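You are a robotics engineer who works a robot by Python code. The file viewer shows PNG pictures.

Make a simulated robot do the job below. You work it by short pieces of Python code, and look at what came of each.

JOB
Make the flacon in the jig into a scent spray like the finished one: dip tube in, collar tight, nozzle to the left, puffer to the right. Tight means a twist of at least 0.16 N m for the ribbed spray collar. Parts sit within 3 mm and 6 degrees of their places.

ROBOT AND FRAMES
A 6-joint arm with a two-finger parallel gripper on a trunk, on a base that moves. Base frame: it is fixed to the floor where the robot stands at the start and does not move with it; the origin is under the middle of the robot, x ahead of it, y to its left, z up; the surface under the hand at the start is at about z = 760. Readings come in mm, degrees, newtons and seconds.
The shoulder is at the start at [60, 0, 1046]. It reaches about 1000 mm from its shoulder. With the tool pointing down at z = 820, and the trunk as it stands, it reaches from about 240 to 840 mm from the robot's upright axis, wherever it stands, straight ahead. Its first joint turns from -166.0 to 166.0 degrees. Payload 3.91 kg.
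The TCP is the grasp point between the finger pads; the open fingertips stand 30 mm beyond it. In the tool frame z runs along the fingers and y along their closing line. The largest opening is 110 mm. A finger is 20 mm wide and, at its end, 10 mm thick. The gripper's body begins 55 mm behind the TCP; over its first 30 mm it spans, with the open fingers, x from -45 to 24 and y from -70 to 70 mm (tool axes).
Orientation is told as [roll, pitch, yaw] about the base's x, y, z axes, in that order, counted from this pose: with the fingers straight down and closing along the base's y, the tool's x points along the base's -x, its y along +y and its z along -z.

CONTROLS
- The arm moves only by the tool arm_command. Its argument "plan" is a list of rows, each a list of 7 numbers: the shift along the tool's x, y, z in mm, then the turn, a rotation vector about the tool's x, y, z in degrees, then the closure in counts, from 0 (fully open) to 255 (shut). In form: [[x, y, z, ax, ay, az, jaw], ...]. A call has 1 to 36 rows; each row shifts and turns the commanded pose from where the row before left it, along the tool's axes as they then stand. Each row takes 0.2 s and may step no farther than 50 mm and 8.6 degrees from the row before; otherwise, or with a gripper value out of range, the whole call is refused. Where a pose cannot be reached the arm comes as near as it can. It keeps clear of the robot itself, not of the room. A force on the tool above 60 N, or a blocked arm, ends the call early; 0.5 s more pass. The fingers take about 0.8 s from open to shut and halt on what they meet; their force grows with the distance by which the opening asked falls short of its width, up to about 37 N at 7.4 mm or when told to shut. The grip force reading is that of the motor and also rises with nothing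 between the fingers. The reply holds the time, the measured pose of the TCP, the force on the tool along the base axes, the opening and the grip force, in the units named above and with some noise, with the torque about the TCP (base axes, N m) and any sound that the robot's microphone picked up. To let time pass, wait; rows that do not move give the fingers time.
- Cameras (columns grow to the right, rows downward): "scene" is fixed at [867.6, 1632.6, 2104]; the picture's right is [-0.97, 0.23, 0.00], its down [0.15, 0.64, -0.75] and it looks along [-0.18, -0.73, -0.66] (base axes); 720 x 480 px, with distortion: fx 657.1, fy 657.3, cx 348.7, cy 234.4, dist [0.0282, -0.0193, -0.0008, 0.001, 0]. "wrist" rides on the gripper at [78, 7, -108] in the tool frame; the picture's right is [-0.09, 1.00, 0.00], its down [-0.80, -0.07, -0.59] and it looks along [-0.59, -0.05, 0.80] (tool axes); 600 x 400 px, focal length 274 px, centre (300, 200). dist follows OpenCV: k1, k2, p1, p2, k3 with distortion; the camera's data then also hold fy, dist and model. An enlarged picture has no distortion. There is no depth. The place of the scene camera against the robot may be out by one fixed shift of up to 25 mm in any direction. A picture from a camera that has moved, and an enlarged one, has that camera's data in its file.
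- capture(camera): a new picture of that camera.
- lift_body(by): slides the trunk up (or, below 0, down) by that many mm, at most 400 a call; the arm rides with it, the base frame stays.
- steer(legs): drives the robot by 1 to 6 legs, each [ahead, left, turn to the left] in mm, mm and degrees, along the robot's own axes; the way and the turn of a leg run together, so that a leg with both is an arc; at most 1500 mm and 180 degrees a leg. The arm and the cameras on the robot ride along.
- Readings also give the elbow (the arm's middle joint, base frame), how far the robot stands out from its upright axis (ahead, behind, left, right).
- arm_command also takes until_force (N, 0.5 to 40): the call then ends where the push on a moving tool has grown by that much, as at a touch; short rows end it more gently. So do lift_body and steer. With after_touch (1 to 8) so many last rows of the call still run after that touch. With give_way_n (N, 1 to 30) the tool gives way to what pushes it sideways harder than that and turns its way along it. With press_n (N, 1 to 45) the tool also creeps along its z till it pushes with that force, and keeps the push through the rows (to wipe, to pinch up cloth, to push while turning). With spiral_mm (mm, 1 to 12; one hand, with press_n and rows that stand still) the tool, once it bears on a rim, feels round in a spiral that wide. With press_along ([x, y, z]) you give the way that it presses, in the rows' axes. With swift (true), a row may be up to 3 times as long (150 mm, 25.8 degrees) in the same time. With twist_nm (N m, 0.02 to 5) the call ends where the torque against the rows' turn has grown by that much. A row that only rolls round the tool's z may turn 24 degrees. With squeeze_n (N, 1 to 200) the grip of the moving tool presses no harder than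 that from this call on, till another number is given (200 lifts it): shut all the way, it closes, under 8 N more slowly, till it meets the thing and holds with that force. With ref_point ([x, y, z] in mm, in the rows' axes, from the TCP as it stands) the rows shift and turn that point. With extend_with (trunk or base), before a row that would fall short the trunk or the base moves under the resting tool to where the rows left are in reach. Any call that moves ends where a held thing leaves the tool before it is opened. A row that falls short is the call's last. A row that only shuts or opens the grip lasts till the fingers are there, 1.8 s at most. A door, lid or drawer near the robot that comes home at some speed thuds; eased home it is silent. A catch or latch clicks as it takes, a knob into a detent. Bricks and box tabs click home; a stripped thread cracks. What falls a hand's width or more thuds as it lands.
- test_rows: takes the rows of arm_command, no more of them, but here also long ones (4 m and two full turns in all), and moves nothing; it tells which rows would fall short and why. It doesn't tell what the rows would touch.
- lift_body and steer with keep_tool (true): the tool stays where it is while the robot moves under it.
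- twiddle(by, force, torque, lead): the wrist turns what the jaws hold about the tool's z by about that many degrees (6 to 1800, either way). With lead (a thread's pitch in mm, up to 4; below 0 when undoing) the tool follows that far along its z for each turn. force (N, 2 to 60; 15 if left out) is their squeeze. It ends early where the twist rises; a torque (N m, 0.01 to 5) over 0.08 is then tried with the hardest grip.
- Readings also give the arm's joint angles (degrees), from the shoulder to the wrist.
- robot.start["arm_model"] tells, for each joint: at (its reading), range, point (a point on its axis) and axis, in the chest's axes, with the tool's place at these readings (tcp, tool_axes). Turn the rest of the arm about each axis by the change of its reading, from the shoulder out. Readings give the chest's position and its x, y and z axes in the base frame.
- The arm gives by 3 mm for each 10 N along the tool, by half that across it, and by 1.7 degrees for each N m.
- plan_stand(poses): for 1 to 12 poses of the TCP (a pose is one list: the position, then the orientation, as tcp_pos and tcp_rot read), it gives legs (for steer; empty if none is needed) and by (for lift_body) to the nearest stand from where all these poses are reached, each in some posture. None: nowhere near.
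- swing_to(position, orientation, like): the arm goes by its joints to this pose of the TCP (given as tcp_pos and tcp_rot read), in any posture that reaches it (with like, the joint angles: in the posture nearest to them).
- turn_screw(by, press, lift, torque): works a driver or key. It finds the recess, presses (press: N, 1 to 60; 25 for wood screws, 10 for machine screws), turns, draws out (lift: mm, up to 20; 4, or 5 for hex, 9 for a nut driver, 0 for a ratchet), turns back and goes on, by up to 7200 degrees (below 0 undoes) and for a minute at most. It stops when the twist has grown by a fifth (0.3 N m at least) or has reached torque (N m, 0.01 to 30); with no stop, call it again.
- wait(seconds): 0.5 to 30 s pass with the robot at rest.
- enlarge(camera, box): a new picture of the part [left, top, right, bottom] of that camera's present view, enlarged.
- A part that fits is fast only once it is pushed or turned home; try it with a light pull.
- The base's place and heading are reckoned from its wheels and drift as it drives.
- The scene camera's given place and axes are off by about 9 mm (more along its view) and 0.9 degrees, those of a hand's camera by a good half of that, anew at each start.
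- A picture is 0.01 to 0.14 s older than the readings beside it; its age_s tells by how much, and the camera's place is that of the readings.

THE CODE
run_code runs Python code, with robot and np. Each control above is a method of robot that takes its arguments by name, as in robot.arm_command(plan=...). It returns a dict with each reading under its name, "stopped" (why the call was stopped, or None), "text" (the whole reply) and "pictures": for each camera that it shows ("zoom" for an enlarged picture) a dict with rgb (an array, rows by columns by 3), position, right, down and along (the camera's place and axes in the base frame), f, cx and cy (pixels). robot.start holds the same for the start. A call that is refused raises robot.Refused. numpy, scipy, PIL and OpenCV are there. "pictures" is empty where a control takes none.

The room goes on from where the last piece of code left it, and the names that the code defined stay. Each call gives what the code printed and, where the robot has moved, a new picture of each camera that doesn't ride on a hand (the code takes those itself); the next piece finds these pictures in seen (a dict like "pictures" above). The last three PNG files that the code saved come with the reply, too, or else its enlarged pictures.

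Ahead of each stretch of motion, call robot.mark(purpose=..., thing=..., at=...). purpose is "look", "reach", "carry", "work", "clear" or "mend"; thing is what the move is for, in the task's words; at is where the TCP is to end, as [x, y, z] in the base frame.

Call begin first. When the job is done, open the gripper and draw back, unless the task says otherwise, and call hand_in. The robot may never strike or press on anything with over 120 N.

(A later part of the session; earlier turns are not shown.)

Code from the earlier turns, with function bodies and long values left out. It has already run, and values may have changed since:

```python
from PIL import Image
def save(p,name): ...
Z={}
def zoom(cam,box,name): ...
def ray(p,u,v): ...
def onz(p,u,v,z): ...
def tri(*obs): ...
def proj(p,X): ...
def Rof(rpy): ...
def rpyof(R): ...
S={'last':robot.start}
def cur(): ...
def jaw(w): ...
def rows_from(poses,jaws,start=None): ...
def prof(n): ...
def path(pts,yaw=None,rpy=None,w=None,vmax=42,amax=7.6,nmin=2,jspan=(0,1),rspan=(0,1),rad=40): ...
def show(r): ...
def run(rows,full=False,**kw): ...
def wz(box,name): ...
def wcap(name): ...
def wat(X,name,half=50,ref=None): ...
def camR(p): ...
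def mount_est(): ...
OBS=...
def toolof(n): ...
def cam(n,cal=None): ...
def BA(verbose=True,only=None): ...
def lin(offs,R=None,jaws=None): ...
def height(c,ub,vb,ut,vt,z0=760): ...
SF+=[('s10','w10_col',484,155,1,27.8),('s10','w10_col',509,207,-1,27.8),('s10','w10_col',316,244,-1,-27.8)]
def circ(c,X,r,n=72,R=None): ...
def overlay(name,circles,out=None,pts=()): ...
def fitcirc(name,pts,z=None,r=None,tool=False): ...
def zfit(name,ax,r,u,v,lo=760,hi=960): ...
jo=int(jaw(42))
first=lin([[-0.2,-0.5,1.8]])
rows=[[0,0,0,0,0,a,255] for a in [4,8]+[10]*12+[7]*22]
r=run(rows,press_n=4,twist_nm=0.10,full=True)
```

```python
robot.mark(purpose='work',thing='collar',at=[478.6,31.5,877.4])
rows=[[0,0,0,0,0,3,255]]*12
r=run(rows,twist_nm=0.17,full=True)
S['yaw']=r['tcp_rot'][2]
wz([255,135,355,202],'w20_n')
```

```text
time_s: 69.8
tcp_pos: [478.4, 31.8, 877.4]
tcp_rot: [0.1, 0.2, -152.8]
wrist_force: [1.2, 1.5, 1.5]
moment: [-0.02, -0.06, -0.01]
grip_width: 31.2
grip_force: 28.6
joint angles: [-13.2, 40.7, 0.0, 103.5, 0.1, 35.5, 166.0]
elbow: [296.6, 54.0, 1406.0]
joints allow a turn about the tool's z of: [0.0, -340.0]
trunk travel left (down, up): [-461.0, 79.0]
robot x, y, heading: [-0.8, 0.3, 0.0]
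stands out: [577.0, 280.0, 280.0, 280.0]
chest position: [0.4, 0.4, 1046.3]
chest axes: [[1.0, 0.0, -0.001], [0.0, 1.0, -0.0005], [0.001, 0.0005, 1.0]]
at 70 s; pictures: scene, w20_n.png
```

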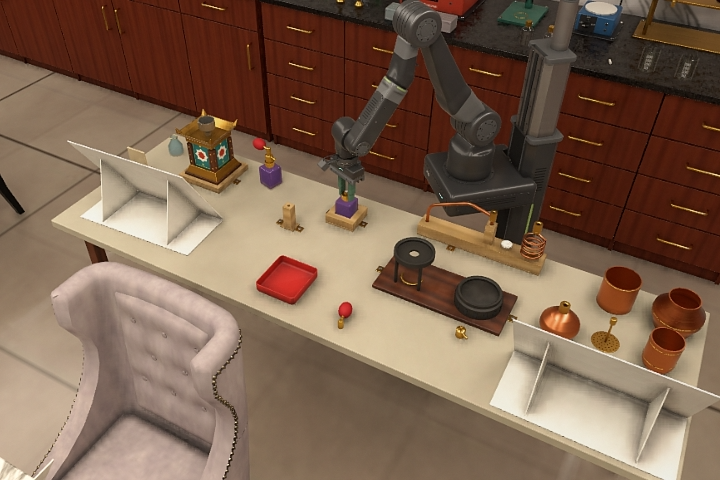

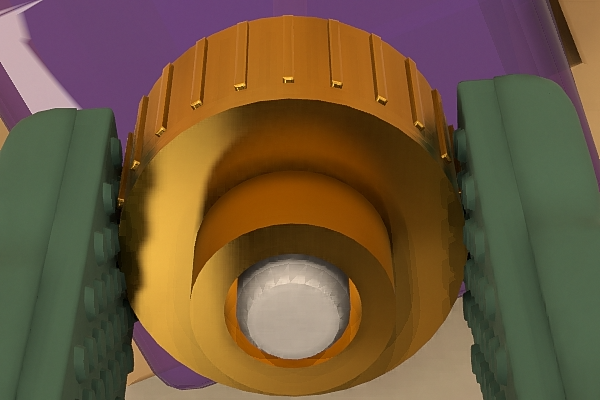

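```python
robot.mark(purpose='work',thing='collar',at=[478.6,31.7,877])
rows=[[0,0,0,0,0,0,jo]]+[[0,0,0,0,0,-a,jo] for a in [8,18]+[24]*6+[20,10]]+[[0,0,0,0,0,0,jo],[0,0,0,0,0,0,255]]
r=run(rows,squeeze_n=30)
rows=[[0,0,0.022,0,0,4,255]]*36
r=run(rows,twist_nm=0.15,full=True)
S['yaw']=r['tcp_rot'][2]
wz([255,135,355,202],'w21_n')
zoom('scene',[328,175,366,210],'s21')
```

```text
{'time_s': 74.0, 'tcp_pos': [478.3, 31.5, 876.1], 'tcp_rot': [-0.3, -0.1, 47.2], 'wrist_force': [-0.8, -0.4, 0.6], 'moment': [-0.1, -0.03, -0.05], 'grip_width': 30.8, 'grip_force': 28.8, 'joint angles': [-13.3, 40.9, 0.0, 103.5, -0.3, 35.3, -33.6], 'stopped': None}
time_s: 82.3
tcp_pos: [478.1, 31.1, 875.6]
tcp_rot: [0.0, 0.2, -95.1]
wrist_force: [0.7, 0.9, 0.7]
moment: [0.02, -0.01, -0.03]
grip_width: 30.4
grip_force: 26.8
joint angles: [-13.1, 41.0, 0.0, 103.3, 0.4, 35.6, 107.8]
elbow: [299.4, 57.8, 1400.4]
joints allow a turn about the tool's z of: [60.0, -280.0]
trunk travel left (down, up): [-461.0, 79.0]
robot x, y, heading: [-0.8, 0.3, 0.0]
stands out: [537.0, 280.0, 280.0, 280.0]
chest position: [0.5, 0.3, 1046.3]
chest axes: [[1.0, 0.0, -0.0012], [0.0, 1.0, -0.0004], [0.0012, 0.0004, 1.0]]
stopped in row 36: the torque grew by the amount asked; the commanded pose is now the measured one
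at 82 s; pictures: scene, w21_n.png, s21.png
```

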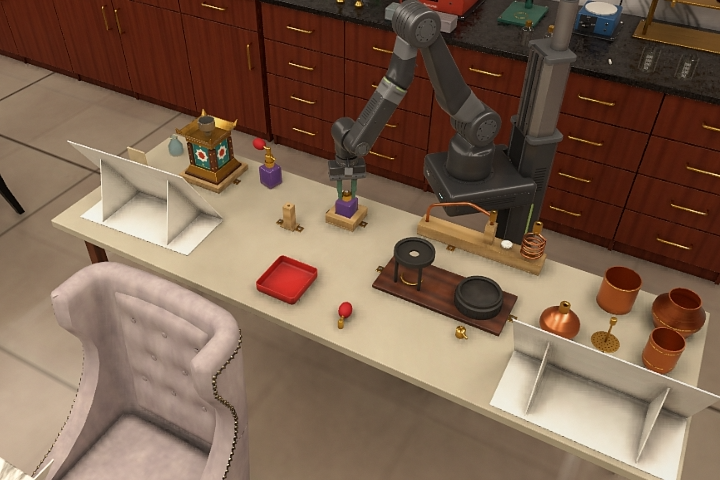

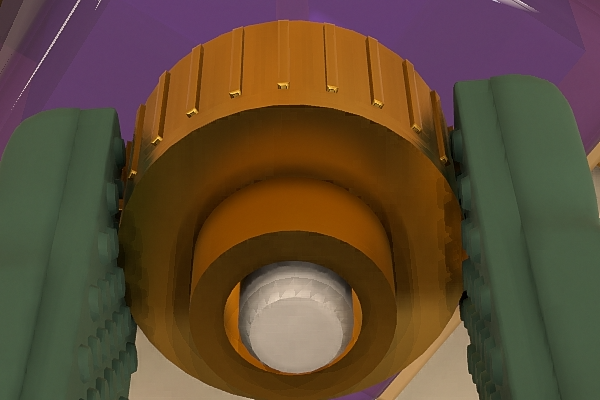

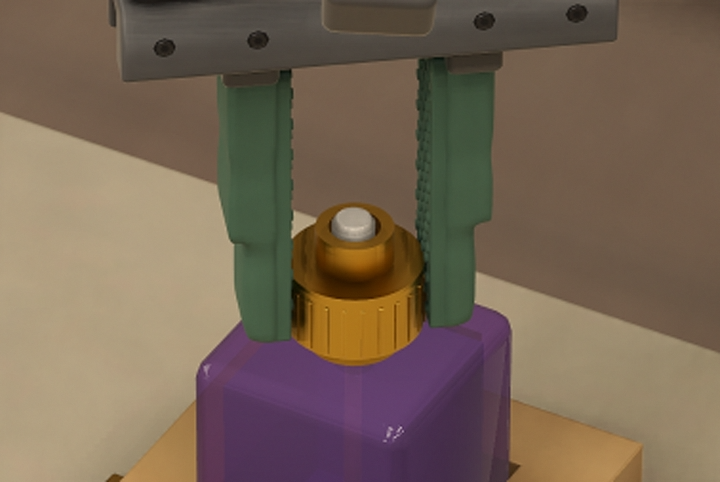

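```python
robot.mark(purpose='work',thing='collar',at=[478.1,31.1,875.6])
r=run([[0,0,0,0,0,1,255]]*2+[[0,0,0,0,0,0,255]]*2,twist_nm=0.3,full=True)
```

```text
time_s: 83.5
tcp_pos: [478.0, 31.5, 875.0]
tcp_rot: [0.0, 0.1, -97.1]
wrist_force: [1.0, 1.6, 1.7]
mean force: [0.3, 1.71, 1.49]
moment: [-0.01, -0.03, 0.14]
grip_width: 30.4
grip_force: 26.9
joint angles: [-13.1, 41.0, 0.0, 103.3, 0.2, 35.5, 110.1]
elbow: [295.2, 54.9, 1400.2]
joints allow a turn about the tool's z of: [60.0, -280.0]
trunk travel left (down, up): [-461.0, 79.0]
robot x, y, heading: [-0.8, 0.3, 0.0]
stands out: [537.0, 280.0, 280.0, 280.0]
chest position: [0.4, 0.4, 1046.3]
chest axes: [[1.0, 0.0, -0.0011], [0.0, 1.0, -0.0005], [0.0011, 0.0005, 1.0]]
at 84 s; pictures: scene
```

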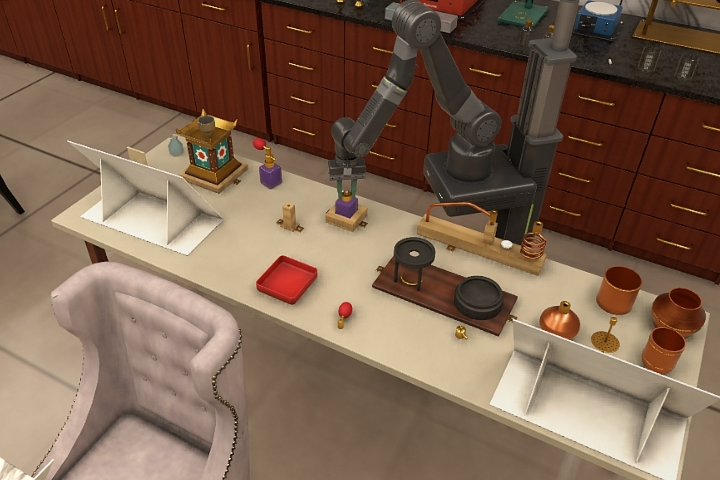

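```python
for i in range(5):
    r=run([[0,0,0,0,0,1.25,255]]*2+[[0,0,0,0,0,0,255]],twist_nm=0.2)
    if r['stopped'] or r['moment'][2]>=0.215 or 'crack' in r['text']: break
print(r['text'])
m=[r['moment'][2]]
for i in range(3):
    r=robot.wait(seconds=0.5); S['last']=r; m.append(r['moment'][2])
print(m)
```

```text
{'time_s': 84.6, 'tcp_pos': [478.0, 31.3, 875.0], 'tcp_rot': [-0.1, 0.1, -99.5], 'wrist_force': [-0.6, 2.2, 1.5], 'moment': [0.02, -0.01, 0.18], 'grip_width': 30.4, 'grip_force': 26.4, 'joint angles': [-13.0, 41.1, 0.0, 103.2, 0.3, 35.8, 112.3], 'stopped': None}
{'time_s': 85.7, 'tcp_pos': [478.0, 31.1, 874.9], 'tcp_rot': [-0.1, 0.1, -101.8], 'wrist_force': [1.0, 1.8, 2.0], 'moment': [0.06, -0.01, 0.26], 'grip_width': 30.3, 'grip_force': 26.8, 'joint angles': [-13.0, 41.1, 0.0, 103.2, 0.3, 35.7, 114.6], 'stopped': None}
time_s: 85.7
tcp_pos: [478.0, 31.1, 874.9]
tcp_rot: [-0.1, 0.1, -101.8]
wrist_force: [1.0, 1.8, 2.0]
moment: [0.06, -0.01, 0.26]
grip_width: 30.3
grip_force: 26.8
joint angles: [-13.0, 41.1, 0.0, 103.2, 0.3, 35.7, 114.6]
elbow: [298.5, 54.7, 1402.3]
joints allow a turn about the tool's z of: [50.0, -280.0]
trunk travel left (down, up): [-461.0, 79.0]
robot x, y, heading: [-0.8, 0.3, 0.0]
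stands out: [539.0, 280.0, 280.0, 280.0]
chest position: [0.4, 0.3, 1046.3]
chest axes: [[1.0, 0.0, -0.0011], [0.0, 1.0, -0.0004], [0.0011, 0.0004, 1.0]]
[0.26, 0.19, 0.19, 0.14]
at 87 s; pictures: scene
```

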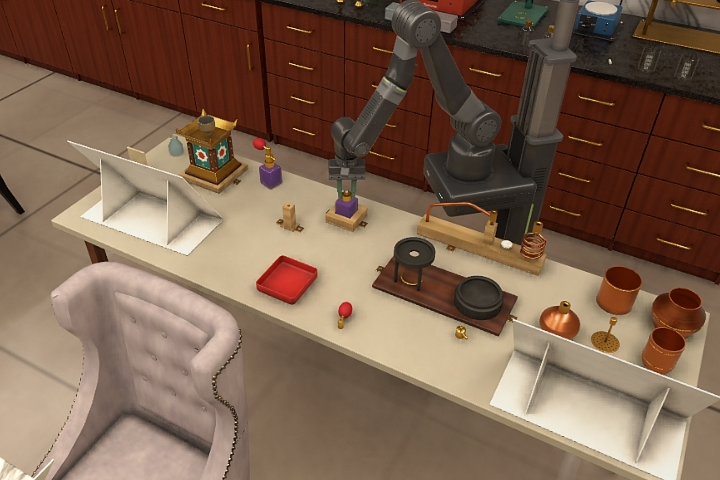

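```python
wz([255,135,355,202],'w22_n')
a=np.asarray(Z['w21_n']['rgb']);b=np.asarray(Z['w22_n']['rgb'])
Image.fromarray(np.vstack([a[:200],b[:200]]).astype(np.uint8)).resize((1200,800)).save('cmp.png')
```

```text
at 87 s; pictures: w22_n.png, cmp.png
```

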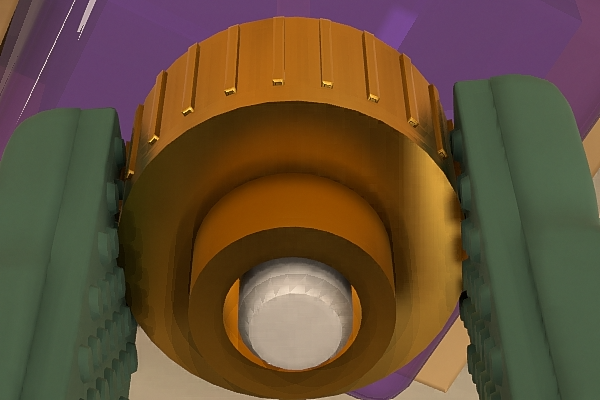

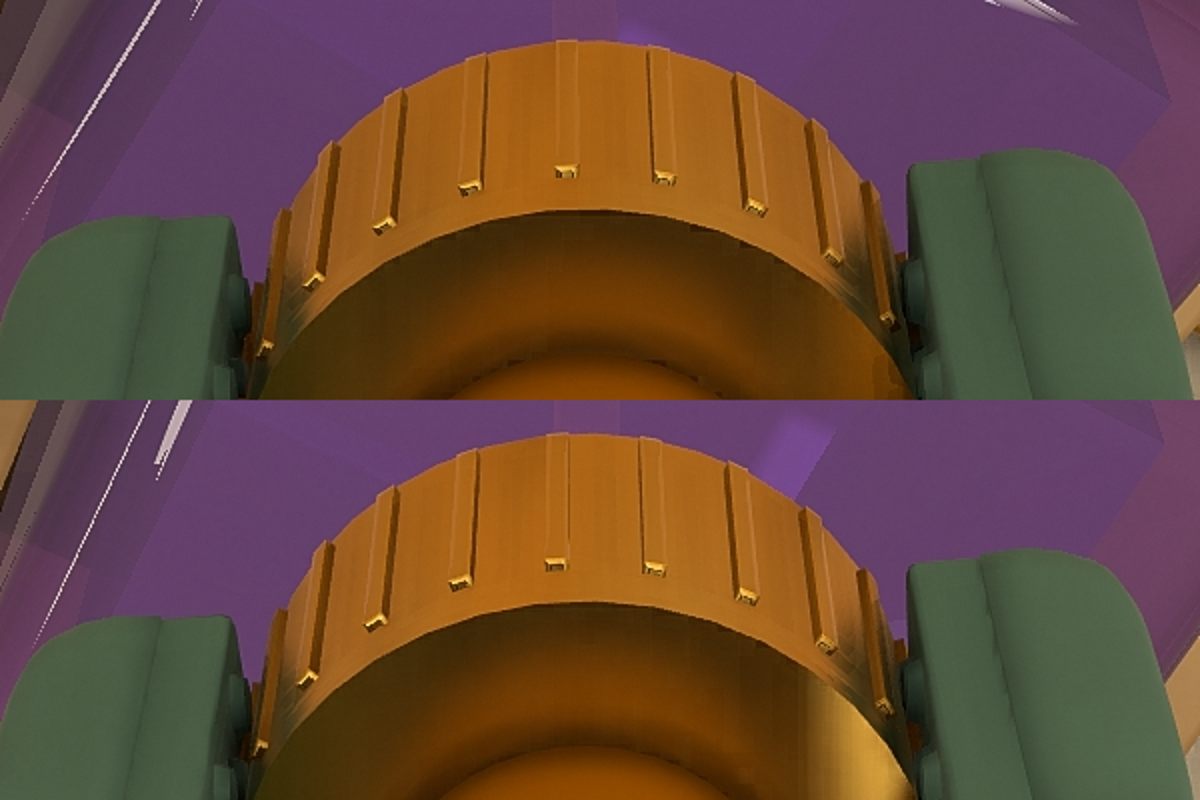

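```python
robot.mark(purpose='work',thing='collar',at=[478.0,31.1,874.9])
r=run([[0,0,0,0,0,1.1,255]]*2+[[0,0,0,0,0,0,255]],twist_nm=0.22,full=True)
wz([255,135,355,202],'w23_n')
```

```text
time_s: 88.1
tcp_pos: [478.9, 31.0, 875.7]
tcp_rot: [-0.1, 0.2, -102.6]
wrist_force: [0.3, 1.4, 0.3]
moment: [0.05, -0.09, -0.01]
grip_width: 30.3
grip_force: 27.0
joint angles: [-13.0, 41.0, 0.0, 103.3, 0.4, 35.7, 115.3]
elbow: [298.5, 54.7, 1402.3]
joints allow a turn about the tool's z of: [50.0, -280.0]
trunk travel left (down, up): [-461.0, 79.0]
robot x, y, heading: [-0.8, 0.3, 0.0]
stands out: [539.0, 280.0, 280.0, 280.0]
chest position: [0.5, 0.4, 1046.3]
chest axes: [[1.0, 0.0, -0.0012], [0.0, 1.0, -0.0005], [0.0012, 0.0005, 1.0]]
stopped in row 2: the torque grew by the amount asked; the commanded pose is now the measured one
at 88 s; pictures: scene, w23_n.png
```

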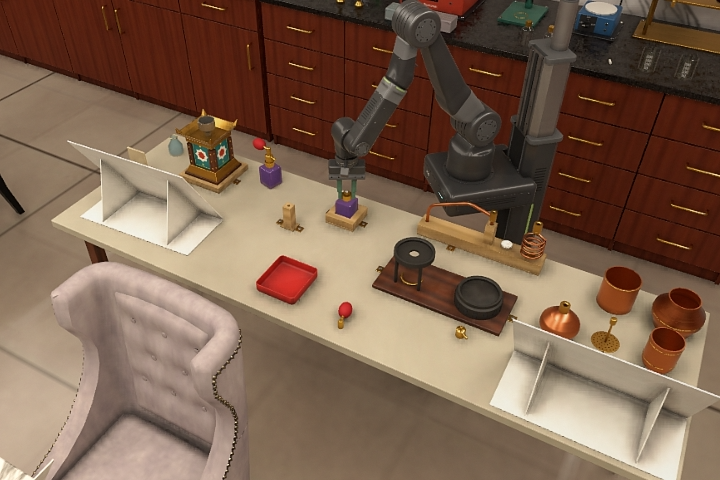

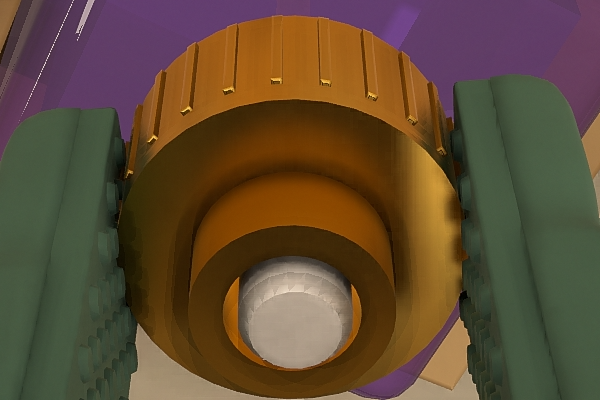

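```python
c=cam('s_parts')
H=onz(c,397,150,759.5); print(H, onz(c,407,86,795), onz(c,448,176,779))
robot.mark(purpose='clear',thing='collar',at=S['last']['tcp_pos'])
r=run([[0,0,0,0,0,0,int(jaw(46))]],squeeze_n=200); S['yaw']=r['tcp_rot'][2]
wz([245,130,365,210],'w24_n')
p,R=cur()
Hh=onz(c,407,86,795)
rows=path([p+[0,0,125],[Hh[0],Hh[1],1000],[Hh[0],Hh[1],868]],yaw=-78,w=46,vmax=46,amax=8.2,rad=75,rspan=(0.06,0.9))
t=robot.test_rows(plan=rows+[[0,0,36,0,0,0,148],[0,0,36,0,0,0,148]])['text']; print(len(rows),t)
if 'every row is in reach' in t:
    robot.mark(purpose='reach',thing='nozzle head',at=[Hh[0],Hh[1],794])
    r=run(rows)
    p=wcap('w25')
    wat([Hh[0],Hh[1]+6,780],'w25_head',ref=cam('w25'))
    zoom('scene',[425,290,500,345],'s25')
```

```text
[299.85 581.33 759.5 ] [300.64 582.03 795.  ] [294.89 612.1  779.  ]
{'time_s': 88.8, 'tcp_pos': [478.9, 31.5, 876.1], 'tcp_rot': [-0.2, 0.1, -102.6], 'wrist_force': [0.2, -0.1, -0.4], 'moment': [0.01, -0.01, 0.0], 'grip_width': 46.1, 'grip_force': 0.2, 'joint angles': [-13.1, 41.0, 0.0, 103.2, 0.3, 35.8, 115.4], 'stopped': None}
22 every row is in reach
{'time_s': 94.0, 'tcp_pos': [298.3, 581.0, 866.3], 'tcp_rot': [0.1, 0.0, -77.9], 'wrist_force': [-1.0, 0.1, -0.4], 'moment': [0.01, -0.02, 0.0], 'grip_width': 46.1, 'grip_force': 0.1, 'joint angles': [-73.7, 59.3, 0.0, 63.1, -0.1, 57.3, 151.5], 'stopped': None}
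at 94 s; pictures: scene, w25.png, w25_head.png, s25.png
```

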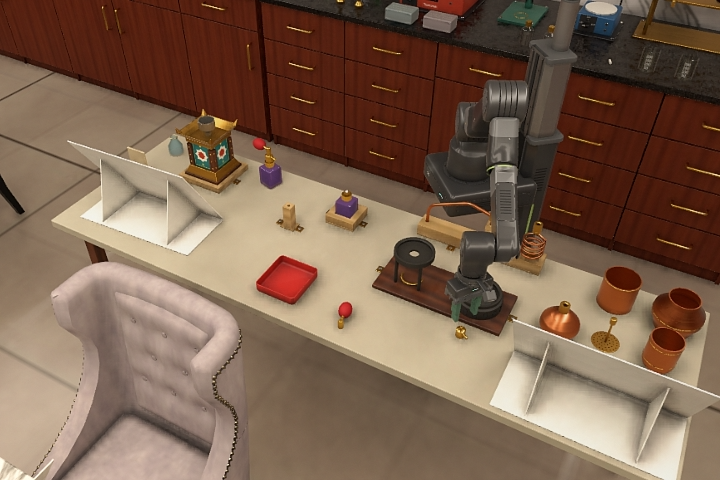

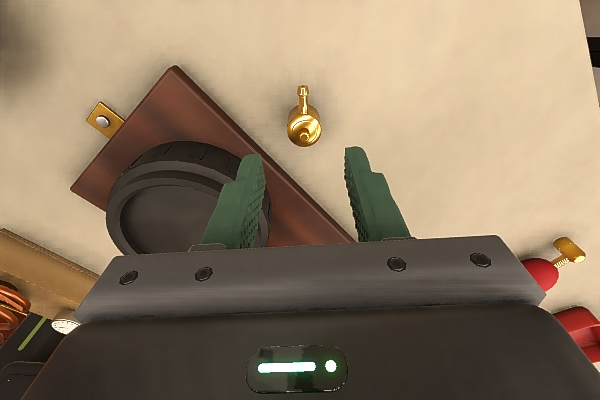

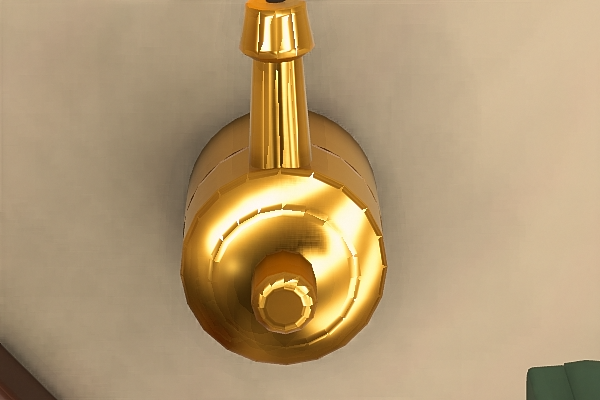

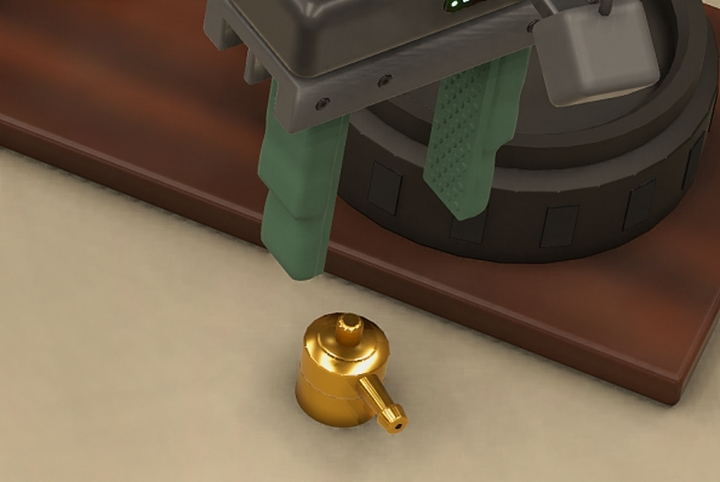

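```python
wz([255,75,355,150],'w25_h2')
wz([510,225,600,295],'w25_puf')
OBS['pin']=[('w25_head',284,307),('s25',349.5,320),('s_parts',407,86)]
OBS['noz']=[('w25_head',276,-2),('s25',399,426),('s_parts',448,176)]
SF+=[('s25','w25_head',460,221,1,-23.05),('s25','w25_head',424,178,-1,-23.05),('s25','w25_head',323,273,1,23.05)]
PT=BA(only=['pin','noz','neck','puftop'])
d=PT['noz']-PT['pin']; print(np.degrees(np.arctan2(d[1],d[0])),d)
tp,R=toolof('w25_head'); print(PT['pin']-tp)
C=PT['pin']; cs=[(C,2.5),(C-[0,0,11],4),(C-[0,0,14],13),(C-[0,0,36],13)]
overlay('w25_h2',cs,pts=[PT['noz']])
```

```text
cost 86.51211706329757 cal [-1.26 -0.72 -3.95 -0.67 -0.27 -0.31] [0.14 0.43 0.69 0.03 0.04 0.05] [-1.02 -0.13 -4.27  0.61  0.37  0.02] [9.66 0.99 0.15]
neck [478.69  31.46 855.33] [0.24 0.29 0.93]
puftop [603.04 477.95 784.54] [0.45 0.57 0.95]
pin [299.5  579.24 792.08] [0.3  0.67 1.35]
noz [294.36 610.76 777.87] [0.29 0.47 1.26]
[('h_maxx', 's2', array([-0.65, -0.5 ])), ('tab1', 'w1_tube', array([-0.54, -0.63])), ('tab1', 's2', array([0.55, 1.66])), ('scr_j', 'w1_jig', array([-0.55, -2.22])), ('jb', 'w1_jig', array([-0.35, -1.03])), ('jb', 'w_jig', array([0.78, 0.59])), ('jd', 'w1_jig', array([-0.88, -0.31])), ('f', 's2', array([-0.17, -1.57])), ('f', 's2', array([ 0.5 , -1.04])), ('f', 's2', array([-0.08, -1.67])), ('f', 's5b', array([-0.96, -0.04])), ('f', 's5b', array([-0.4 , -1.36])), ('f', 's10', array([0.19, 0.81]))]
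99.25132745944882 [ -5.13  31.52 -14.21]
[  1.2   -1.76 -74.22]
at 94 s; pictures: w25_h2.png, w25_puf.png, o_w25_h2.png
```

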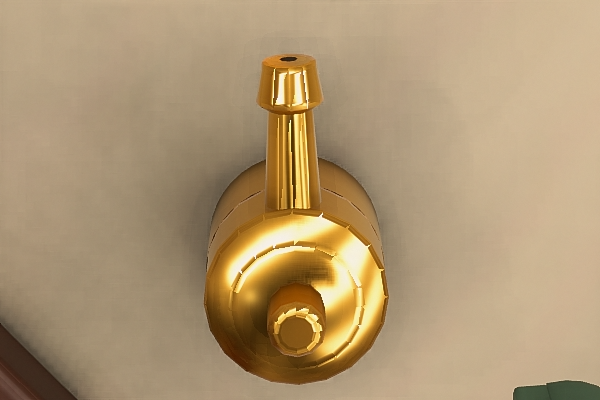

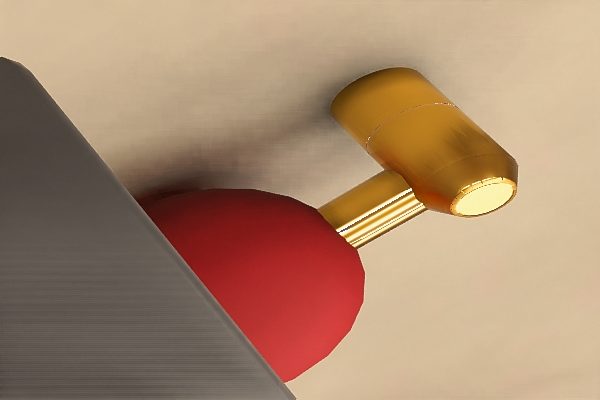

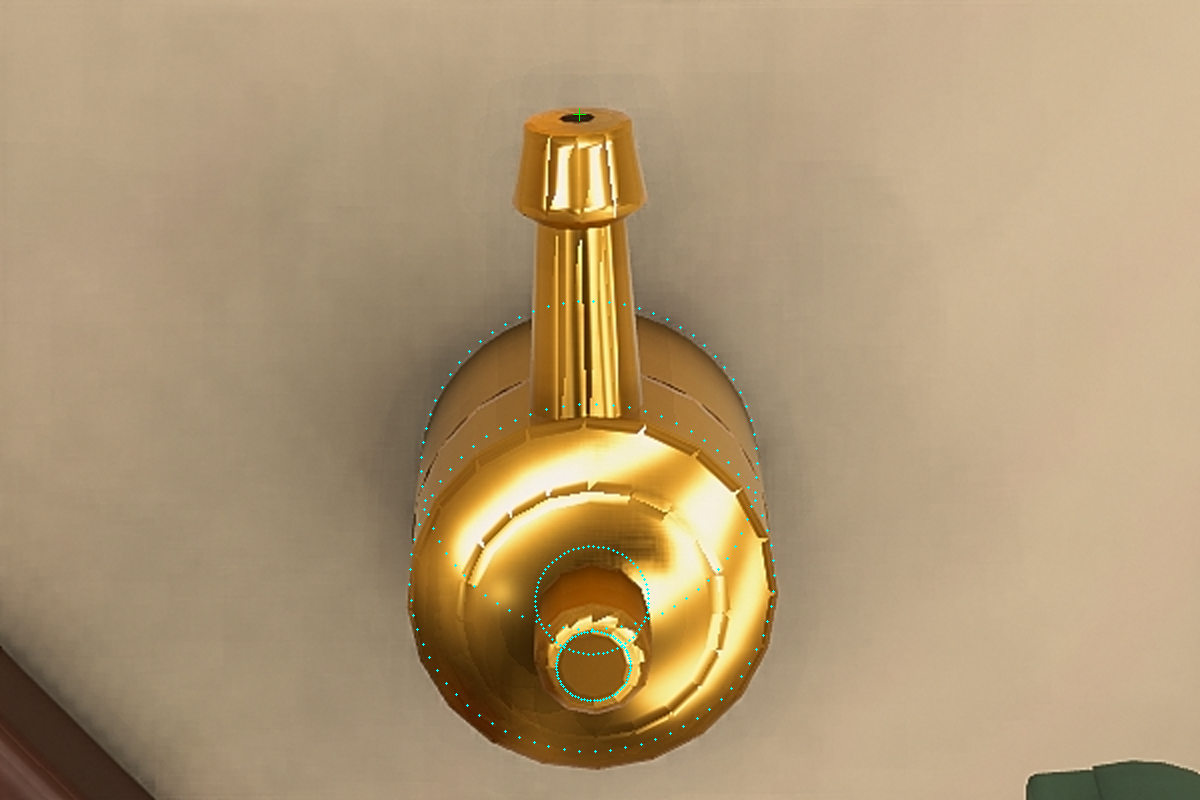

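```python
tgt=np.array([299.6,579.6,794.5])
robot.mark(purpose='reach',thing='nozzle head',at=list(tgt))
rows=path([tgt+[0,0,35],tgt],yaw=-80.7,w=38,vmax=20,rad=15)
r=run(rows)
wz([235,95,375,215],'w26_h')
zoom('scene',[425,300,500,355],'s26')
tp,R=toolof('w26_h'); print(R.T@(PT['pin']-tp))
C=PT['pin']+[0,0,0.7]; cs=[(C,2.5),(C-[0,0,12],13),(C-[0,0,34],13)]
overlay('w26_h',cs,pts=[PT['noz']])
```

```text
{'time_s': 95.4, 'tcp_pos': [300.7, 580.0, 795.6], 'tcp_rot': [0.2, 0.1, -80.7], 'wrist_force': [-0.5, -0.1, -0.6], 'moment': [0.01, -0.02, 0.02], 'grip_width': 38.6, 'grip_force': 0.1, 'joint angles': [-73.5, 65.9, 0.0, 62.9, -0.1, 50.9, 154.2], 'stopped': None}
[-0.56 -1.33  3.51]
at 95 s; pictures: scene, w26_h.png, s26.png, o_w26_h.png
```

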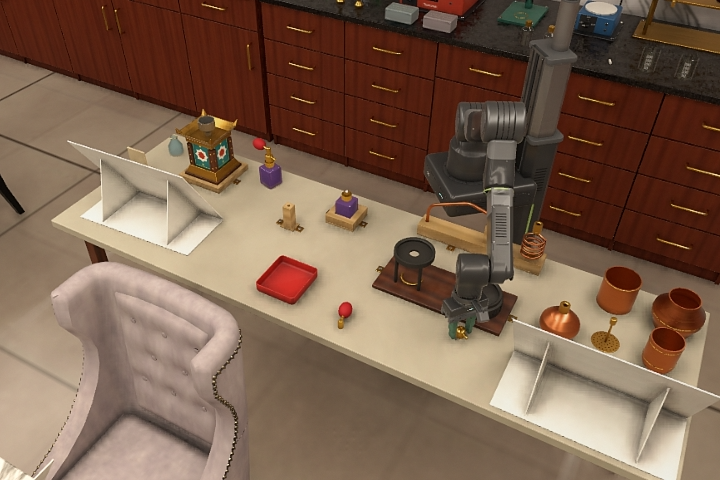

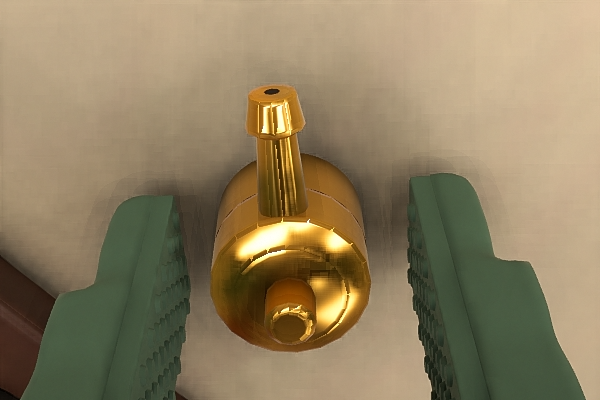

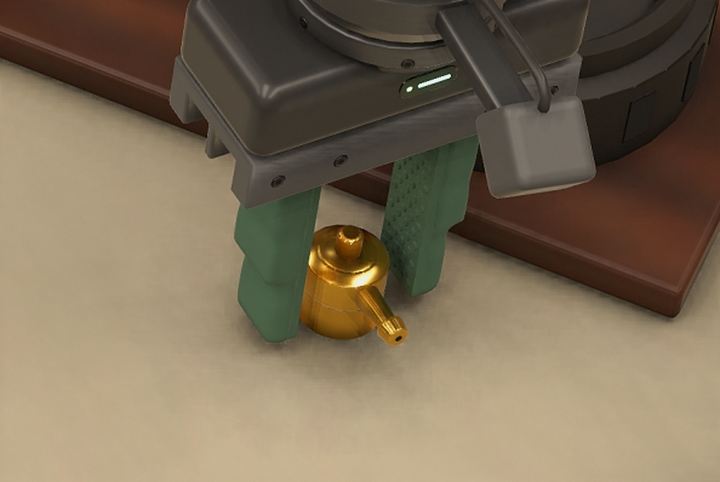

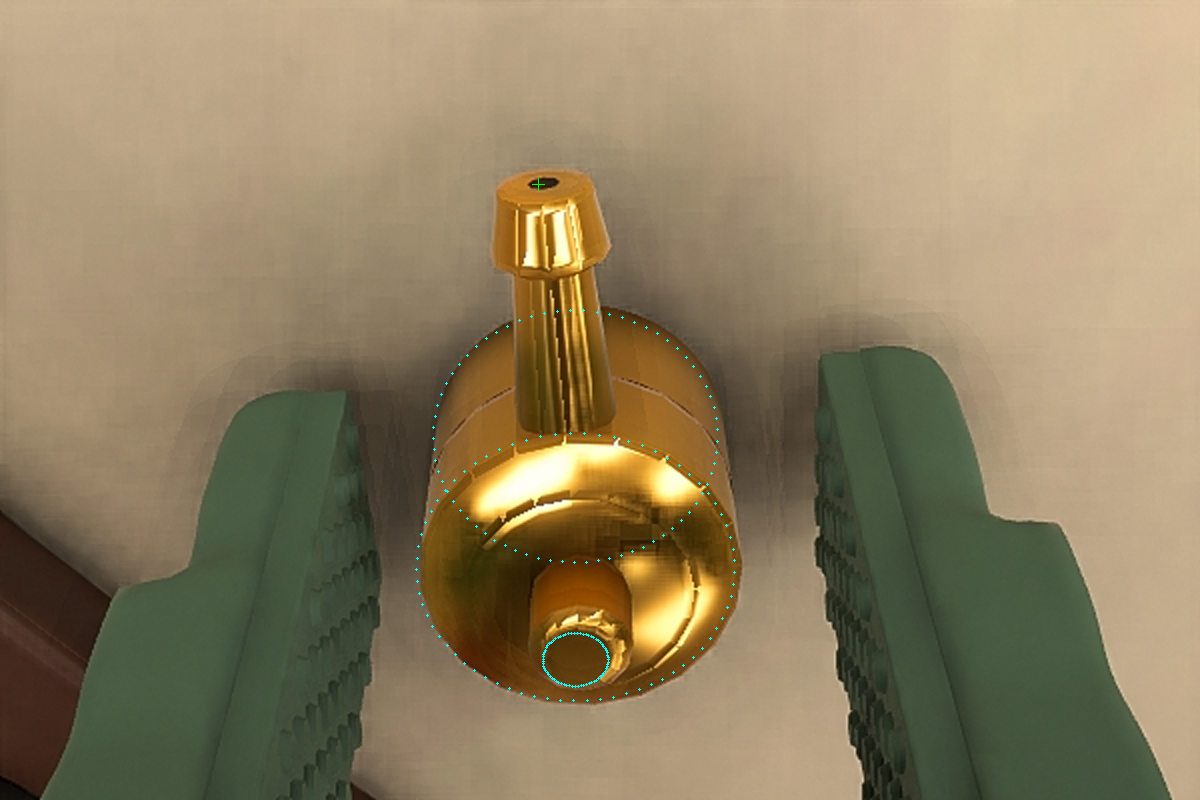

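```python
robot.mark(purpose='reach',thing='nozzle head',at=[299.8,579.8,795])
r=run([[0,-0.9,0.5,0,0,0,int(jaw(33))],[0,0,0,0,0,0,255]],squeeze_n=35)
wz([235,95,375,215],'w27_h')
p,R=cur()
if 22<r['grip_width']<28:
    robot.mark(purpose='carry',thing='nozzle head',at=[478.8,31.6,897])
    rows=path([p+[0,0,210],[478.8,31.6,1008],[478.8,31.6,950]],yaw=-42.5,vmax=46,amax=8.2,rad=90,rspan=(0.15,0.9))
    r=run(rows)
    wz([235,70,375,215],'w28_h')
    zoom('scene',[322,160,372,215],'s28')
```

```text
{'time_s': 96.3, 'tcp_pos': [300.0, 580.1, 794.1], 'tcp_rot': [0.2, 0.0, -80.7], 'wrist_force': [0.2, -0.6, -0.4], 'moment': [0.0, 0.0, -0.03], 'grip_width': 24.9, 'grip_force': 37.4, 'joint angles': [-73.6, 65.9, 0.0, 63.0, -0.1, 50.9, 154.4], 'stopped': None}
{'time_s': 101.9, 'tcp_pos': [478.6, 29.0, 951.6], 'tcp_rot': [-0.3, 0.3, -42.5], 'wrist_force': [0.7, 0.5, -0.5], 'moment': [-0.02, -0.01, 0.02], 'grip_width': 24.9, 'grip_force': 36.9, 'joint angles': [-12.9, 31.8, 0.0, 100.8, 0.0, 47.8, 55.5], 'stopped': None}
at 102 s; pictures: scene, w27_h.png, w28_h.png, s28.png
```

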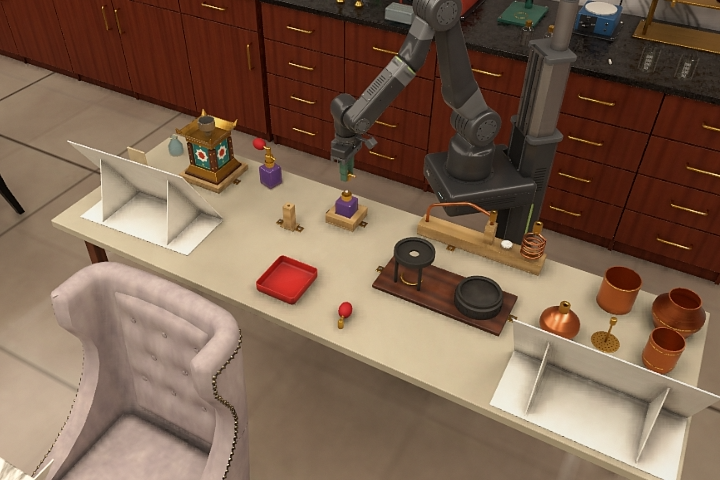

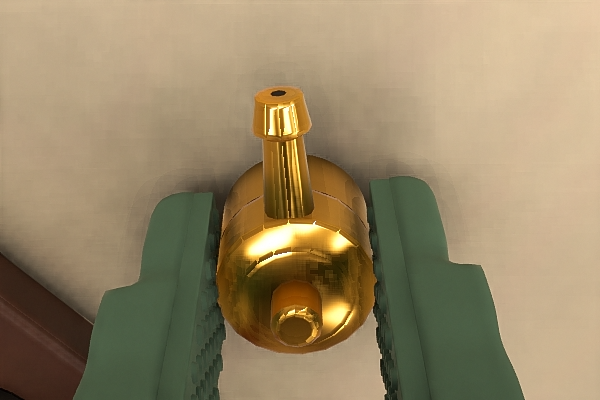

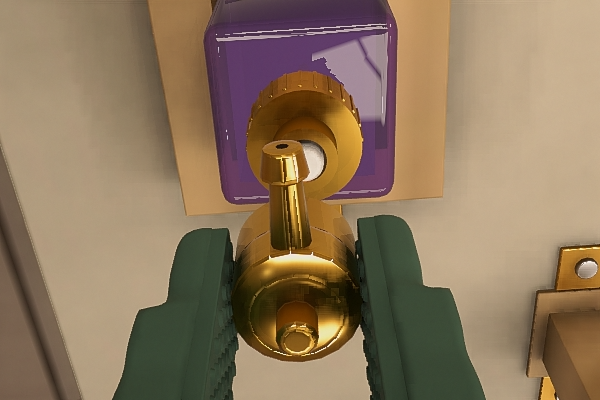

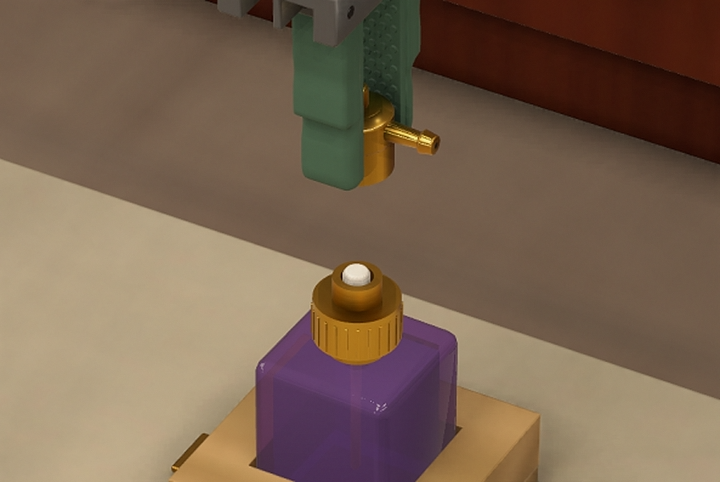

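```python
wz([245,60,360,150],'w28_a')
wz([255,110,355,177],'w28_b')
wz([255,145,355,212],'w28_c')
```

```text
at 102 s; pictures: w28_a.png, w28_b.png, w28_c.png
```

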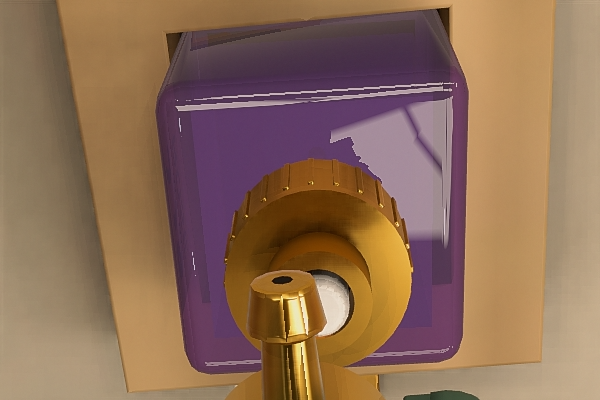

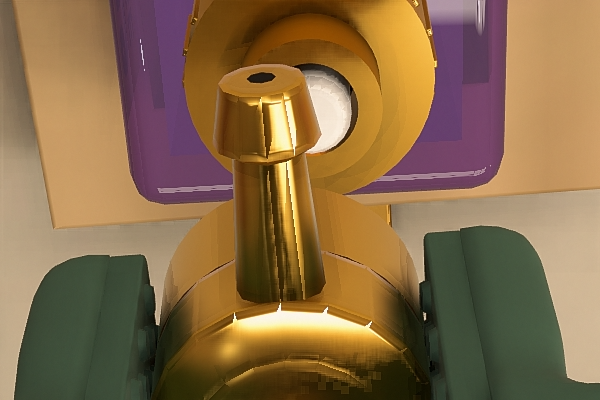

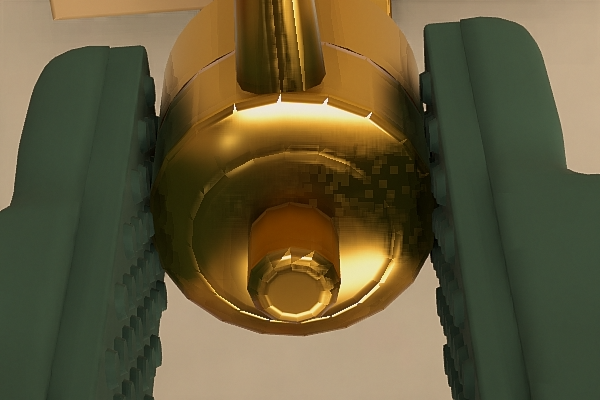

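```python
def ang(a,b): d=np.array(b)-np.array(a); return np.degrees(np.arctan2(d[1],d[0]))
c=cam('w28_a')
print('flacon far edge',ang(onz(c,204,373,835),onz(c,445,359,835)),'near',ang(onz(c,176,101,836),onz(c,452,85,836)))
print('flacon sides',ang(onz(c,188,355,833),onz(c,156,105,833)),ang(onz(c,462,345,833),onz(c,468,90,833)))
print('jig',ang(onz(c,127,392,790.5),onz(c,542,363,790.5)),ang(onz(c,166,33,790.5),onz(c,450,7,790.5)),ang(onz(c,127,392,790.5),onz(c,57,0,790.5)),ang(onz(c,542,363,790.5),onz(c,556,0,790.5)))
def ontool(name,u,v,z):
    c=cam(name); tp,R=toolof(name); o,d=ray(c,u,v); o=R.T@(o-tp); d=R.T@d; return o+d*(z-o[2])/d[2]
pin=ontool('w28_c',293.5,292,1.5); nz=ontool('w28_b',261,77,16.2); print('pin',pin,'noz',nz,ang(pin,nz))
print('head shoulder',fitcirc('w28_c',[(152,215),(434,205),(280,101),(293,335)],z=13.5,tool=True))
print('collar top',fitcirc('w28_a',[(224,282),(411,278),(316,191),(370,353),(240,335)],z=859.8))
print('spigot',fitcirc('w28_b',[(383,105),(313,41),(340,168)],z=868.8,r=9))
for lab,r_,u,v in [('collar top',16,357,323),('spigot top',9,357,289)]: print(lab,zfit('s28',[478.8,31.6],r_,u,v,800,940))
tp,R=toolof('w28_a'); hb=tp+R@np.array([pin[0],pin[1],35.5]); print('head bottom',hb, 'scene',zfit('s28',hb[:2],13,360,187,800,990))
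print('noz tri',tri((cam('w28_b'),261,77),(cam('s28'),436,145)))
overlay('s28',[(hb,13),([478.8,31.6,859.8],16),([478.8,31.6,868.8],9)])
```

```text
flacon far edge 46.48960893478056 near 45.82867837144797
flacon sides 136.475620323508 136.10270196705883
jig 47.25501456813093 47.428617293021134 137.2682060362517 137.5578579539336
pin [0.25 0.12 1.5 ] noz [31.67  0.01 16.2 ] -0.1969923434930757
head shoulder (array([-0.76,  0.06, 12.76]), np.float64(0.0666852423172255))
collar top (array([478.78,  30.99,  16.06]), np.float64(0.22272320159161652))
spigot (array([478.75,  31.31,   8.  ]), np.float64(0.33149824265272443))
collar top (np.float64(859.9), array([355.92, 323.07]))
spigot top (np.float64(869.8), array([355.96, 288.93]))
head bottom [478.21  29.17 916.1 ] scene (np.float64(915.5), array([356.21, 187.05]))
noz tri (array([455.04,  50.42, 935.27]), [0.199054507668511, 0.19905450766844188])
at 102 s; pictures: o_s28.png
```

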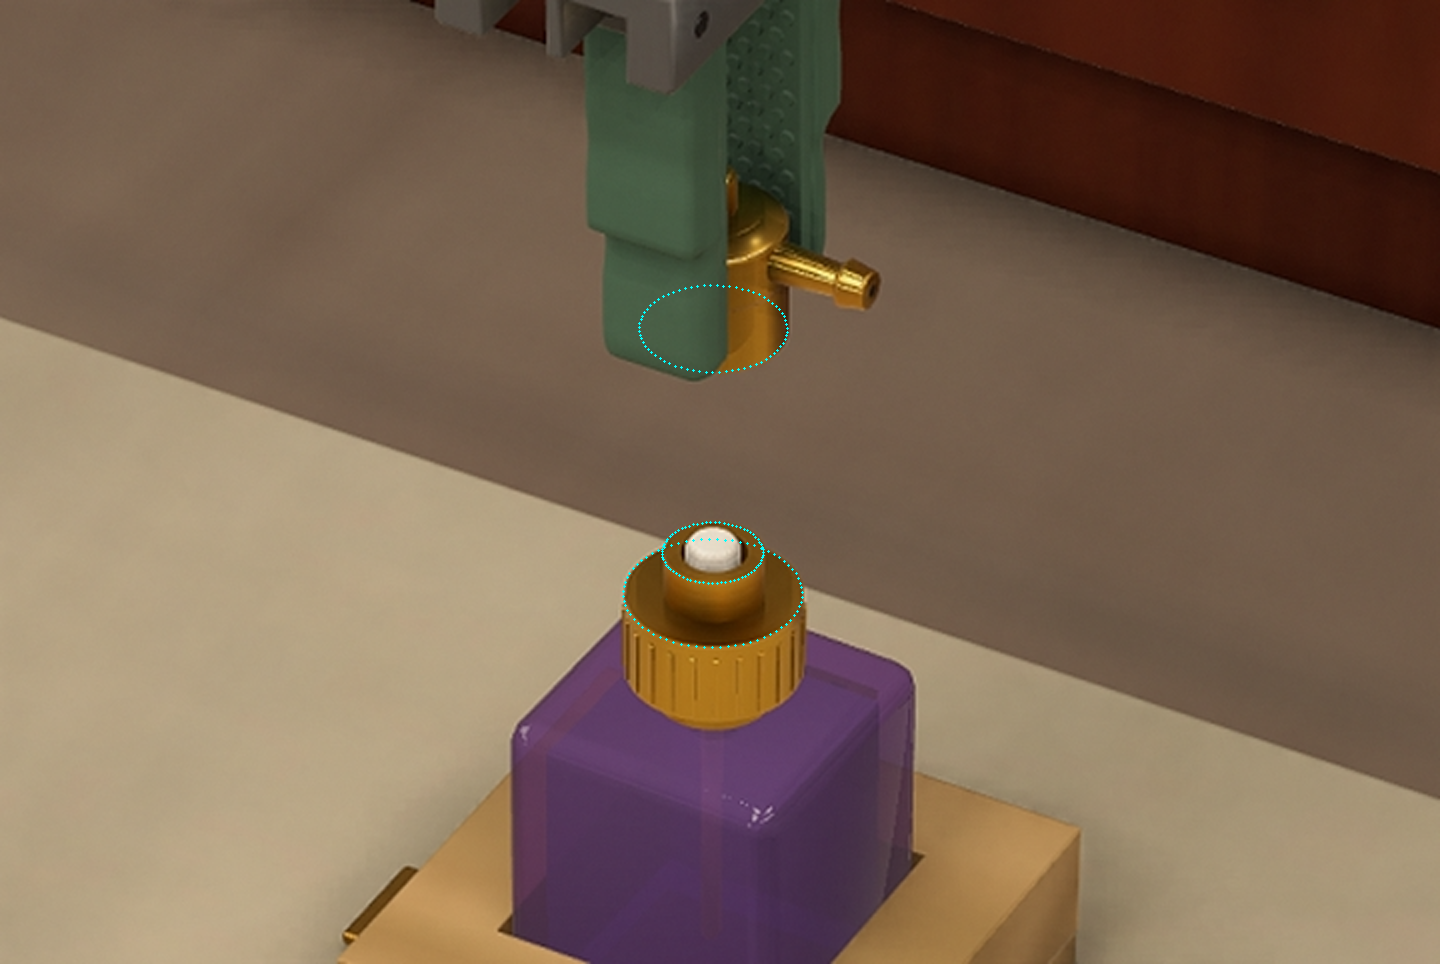

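```python
tg=np.array([478.7,31.2,0])
robot.mark(purpose='carry',thing='nozzle head',at=[478.7,31.2,896])
rows=path([tg+[0,0,935],tg+[0,0,911]],yaw=-43.8,vmax=12,rad=8)
r=run(rows)
wz([250,105,360,178],'w29_b')
zoom('scene',[328,172,366,207],'s29')
overlay('w29_b',[([478.75,31.2,859.8],16),([478.75,31.2,842.8],16)])
```

```text
{'time_s': 103.3, 'tcp_pos': [479.0, 32.5, 910.2], 'tcp_rot': [0.3, -0.2, -43.4], 'wrist_force': [0.2, 0.2, -0.6], 'moment': [0.03, 0.01, 0.02], 'grip_width': 24.9, 'grip_force': 37.0, 'joint angles': [-13.5, 36.5, 0.0, 102.9, -0.1, 40.2, 57.1], 'stopped': None}
at 103 s; pictures: scene, w29_b.png, s29.png, o_w29_b.png
```

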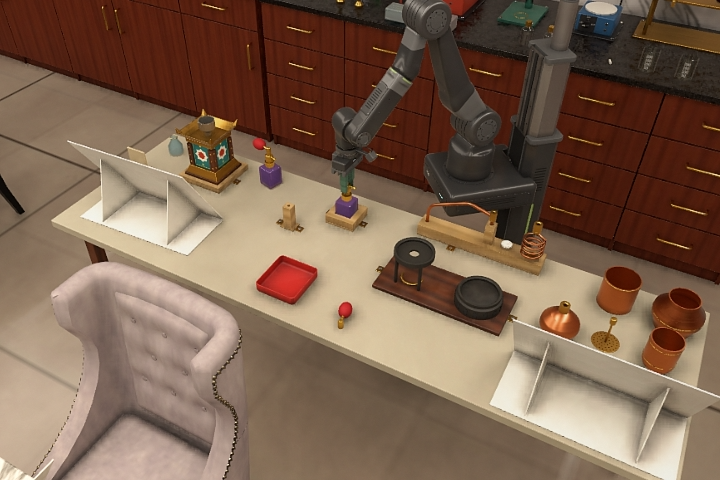

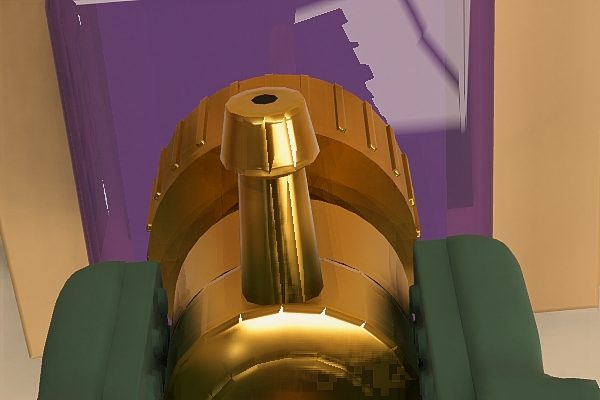

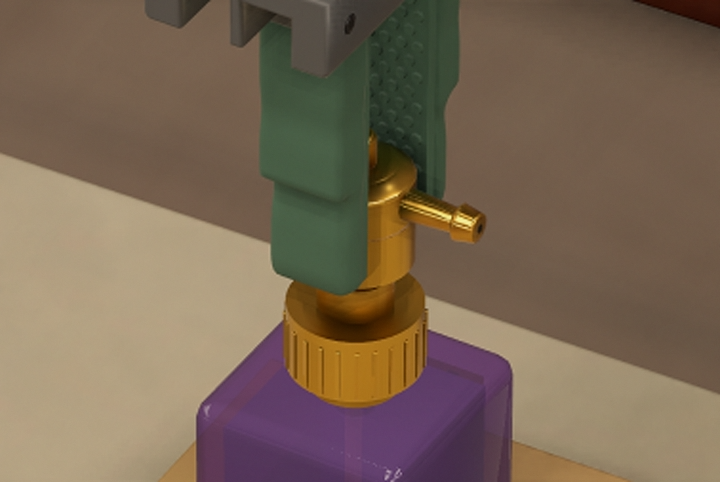

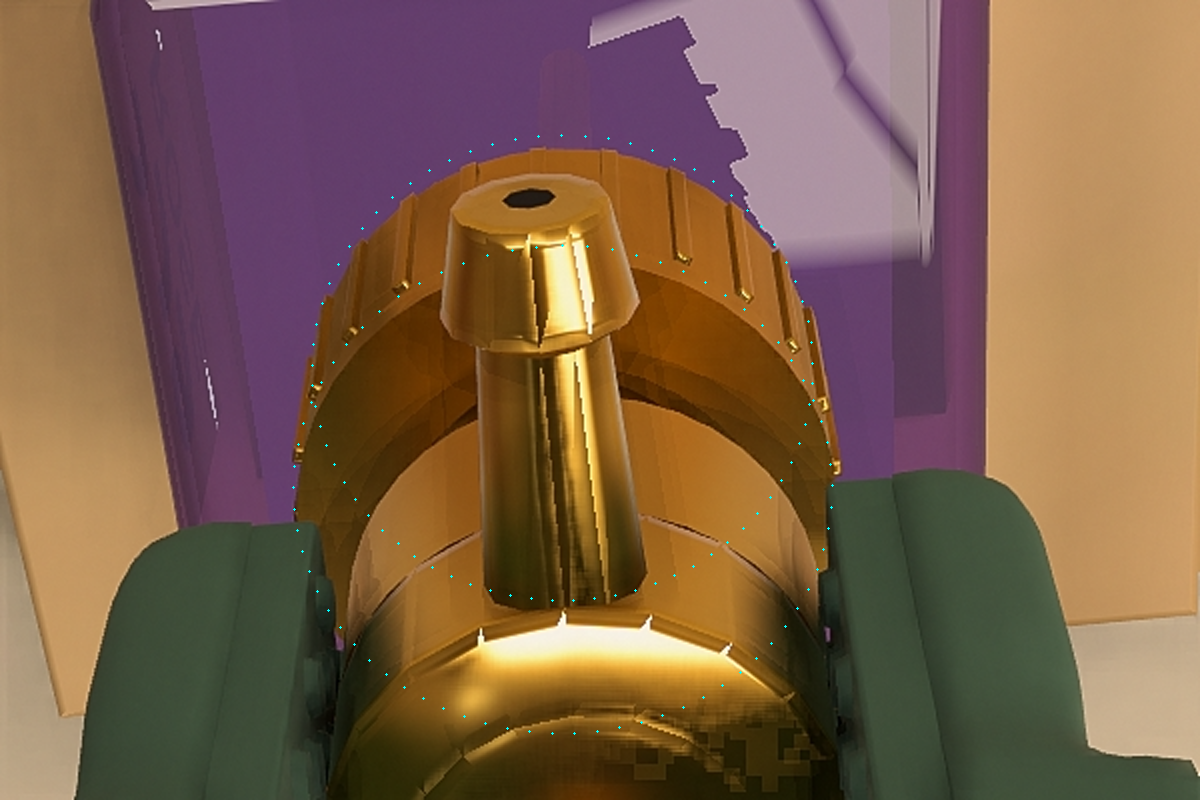

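```python
print(fitcirc('w29_b',[(148,262),(175,175),(205,151),(330,138),(380,172),(413,240)],z=50.4,r=16,tool=True))
offs=[[0,-1.6,-1.5]]+[[0,-1.6,-z] for z in (3,4.5,6,7.5,9,10.5,12,13.5,15,16.5,18)]
robot.mark(purpose='work',thing='nozzle head',at=[479,31,895.7])
r=run(lin(offs),until_force=6,full=True)
wz([250,105,360,178],'w30_b')
zoom('scene',[328,172,366,207],'s30')
```

```text
(array([-1.37, -1.5 ,  8.  ]), np.float64(0.19152338947791137))
time_s: 105.6
tcp_pos: [478.7, 32.1, 900.8]
tcp_rot: [0.2, -0.2, -43.4]
wrist_force: [-0.1, -0.7, -2.4]
moment: [-0.03, -0.03, -0.03]
grip_width: 24.9
grip_force: 36.9
joint angles: [-13.3, 37.6, 0.0, 103.1, -0.1, 38.9, 57.0]
elbow: [277.0, 49.4, 1418.2]
joints allow a turn about the tool's z of: [110.0, -230.0]
trunk travel left (down, up): [-461.0, 79.0]
robot x, y, heading: [-0.8, 0.3, 0.0]
stands out: [534.0, 280.0, 280.0, 280.0]
chest position: [1.5, 0.1, 1045.3]
chest axes: [[1.0, 0.0, -0.0011], [0.0, 1.0, -0.0002], [0.0011, 0.0002, 1.0]]
stopped in row 9: the force on the tool changed by as much as was asked; the commanded pose now lies on the row's line, as far along as the tool got
at 106 s; pictures: scene, w30_b.png, s30.png
```

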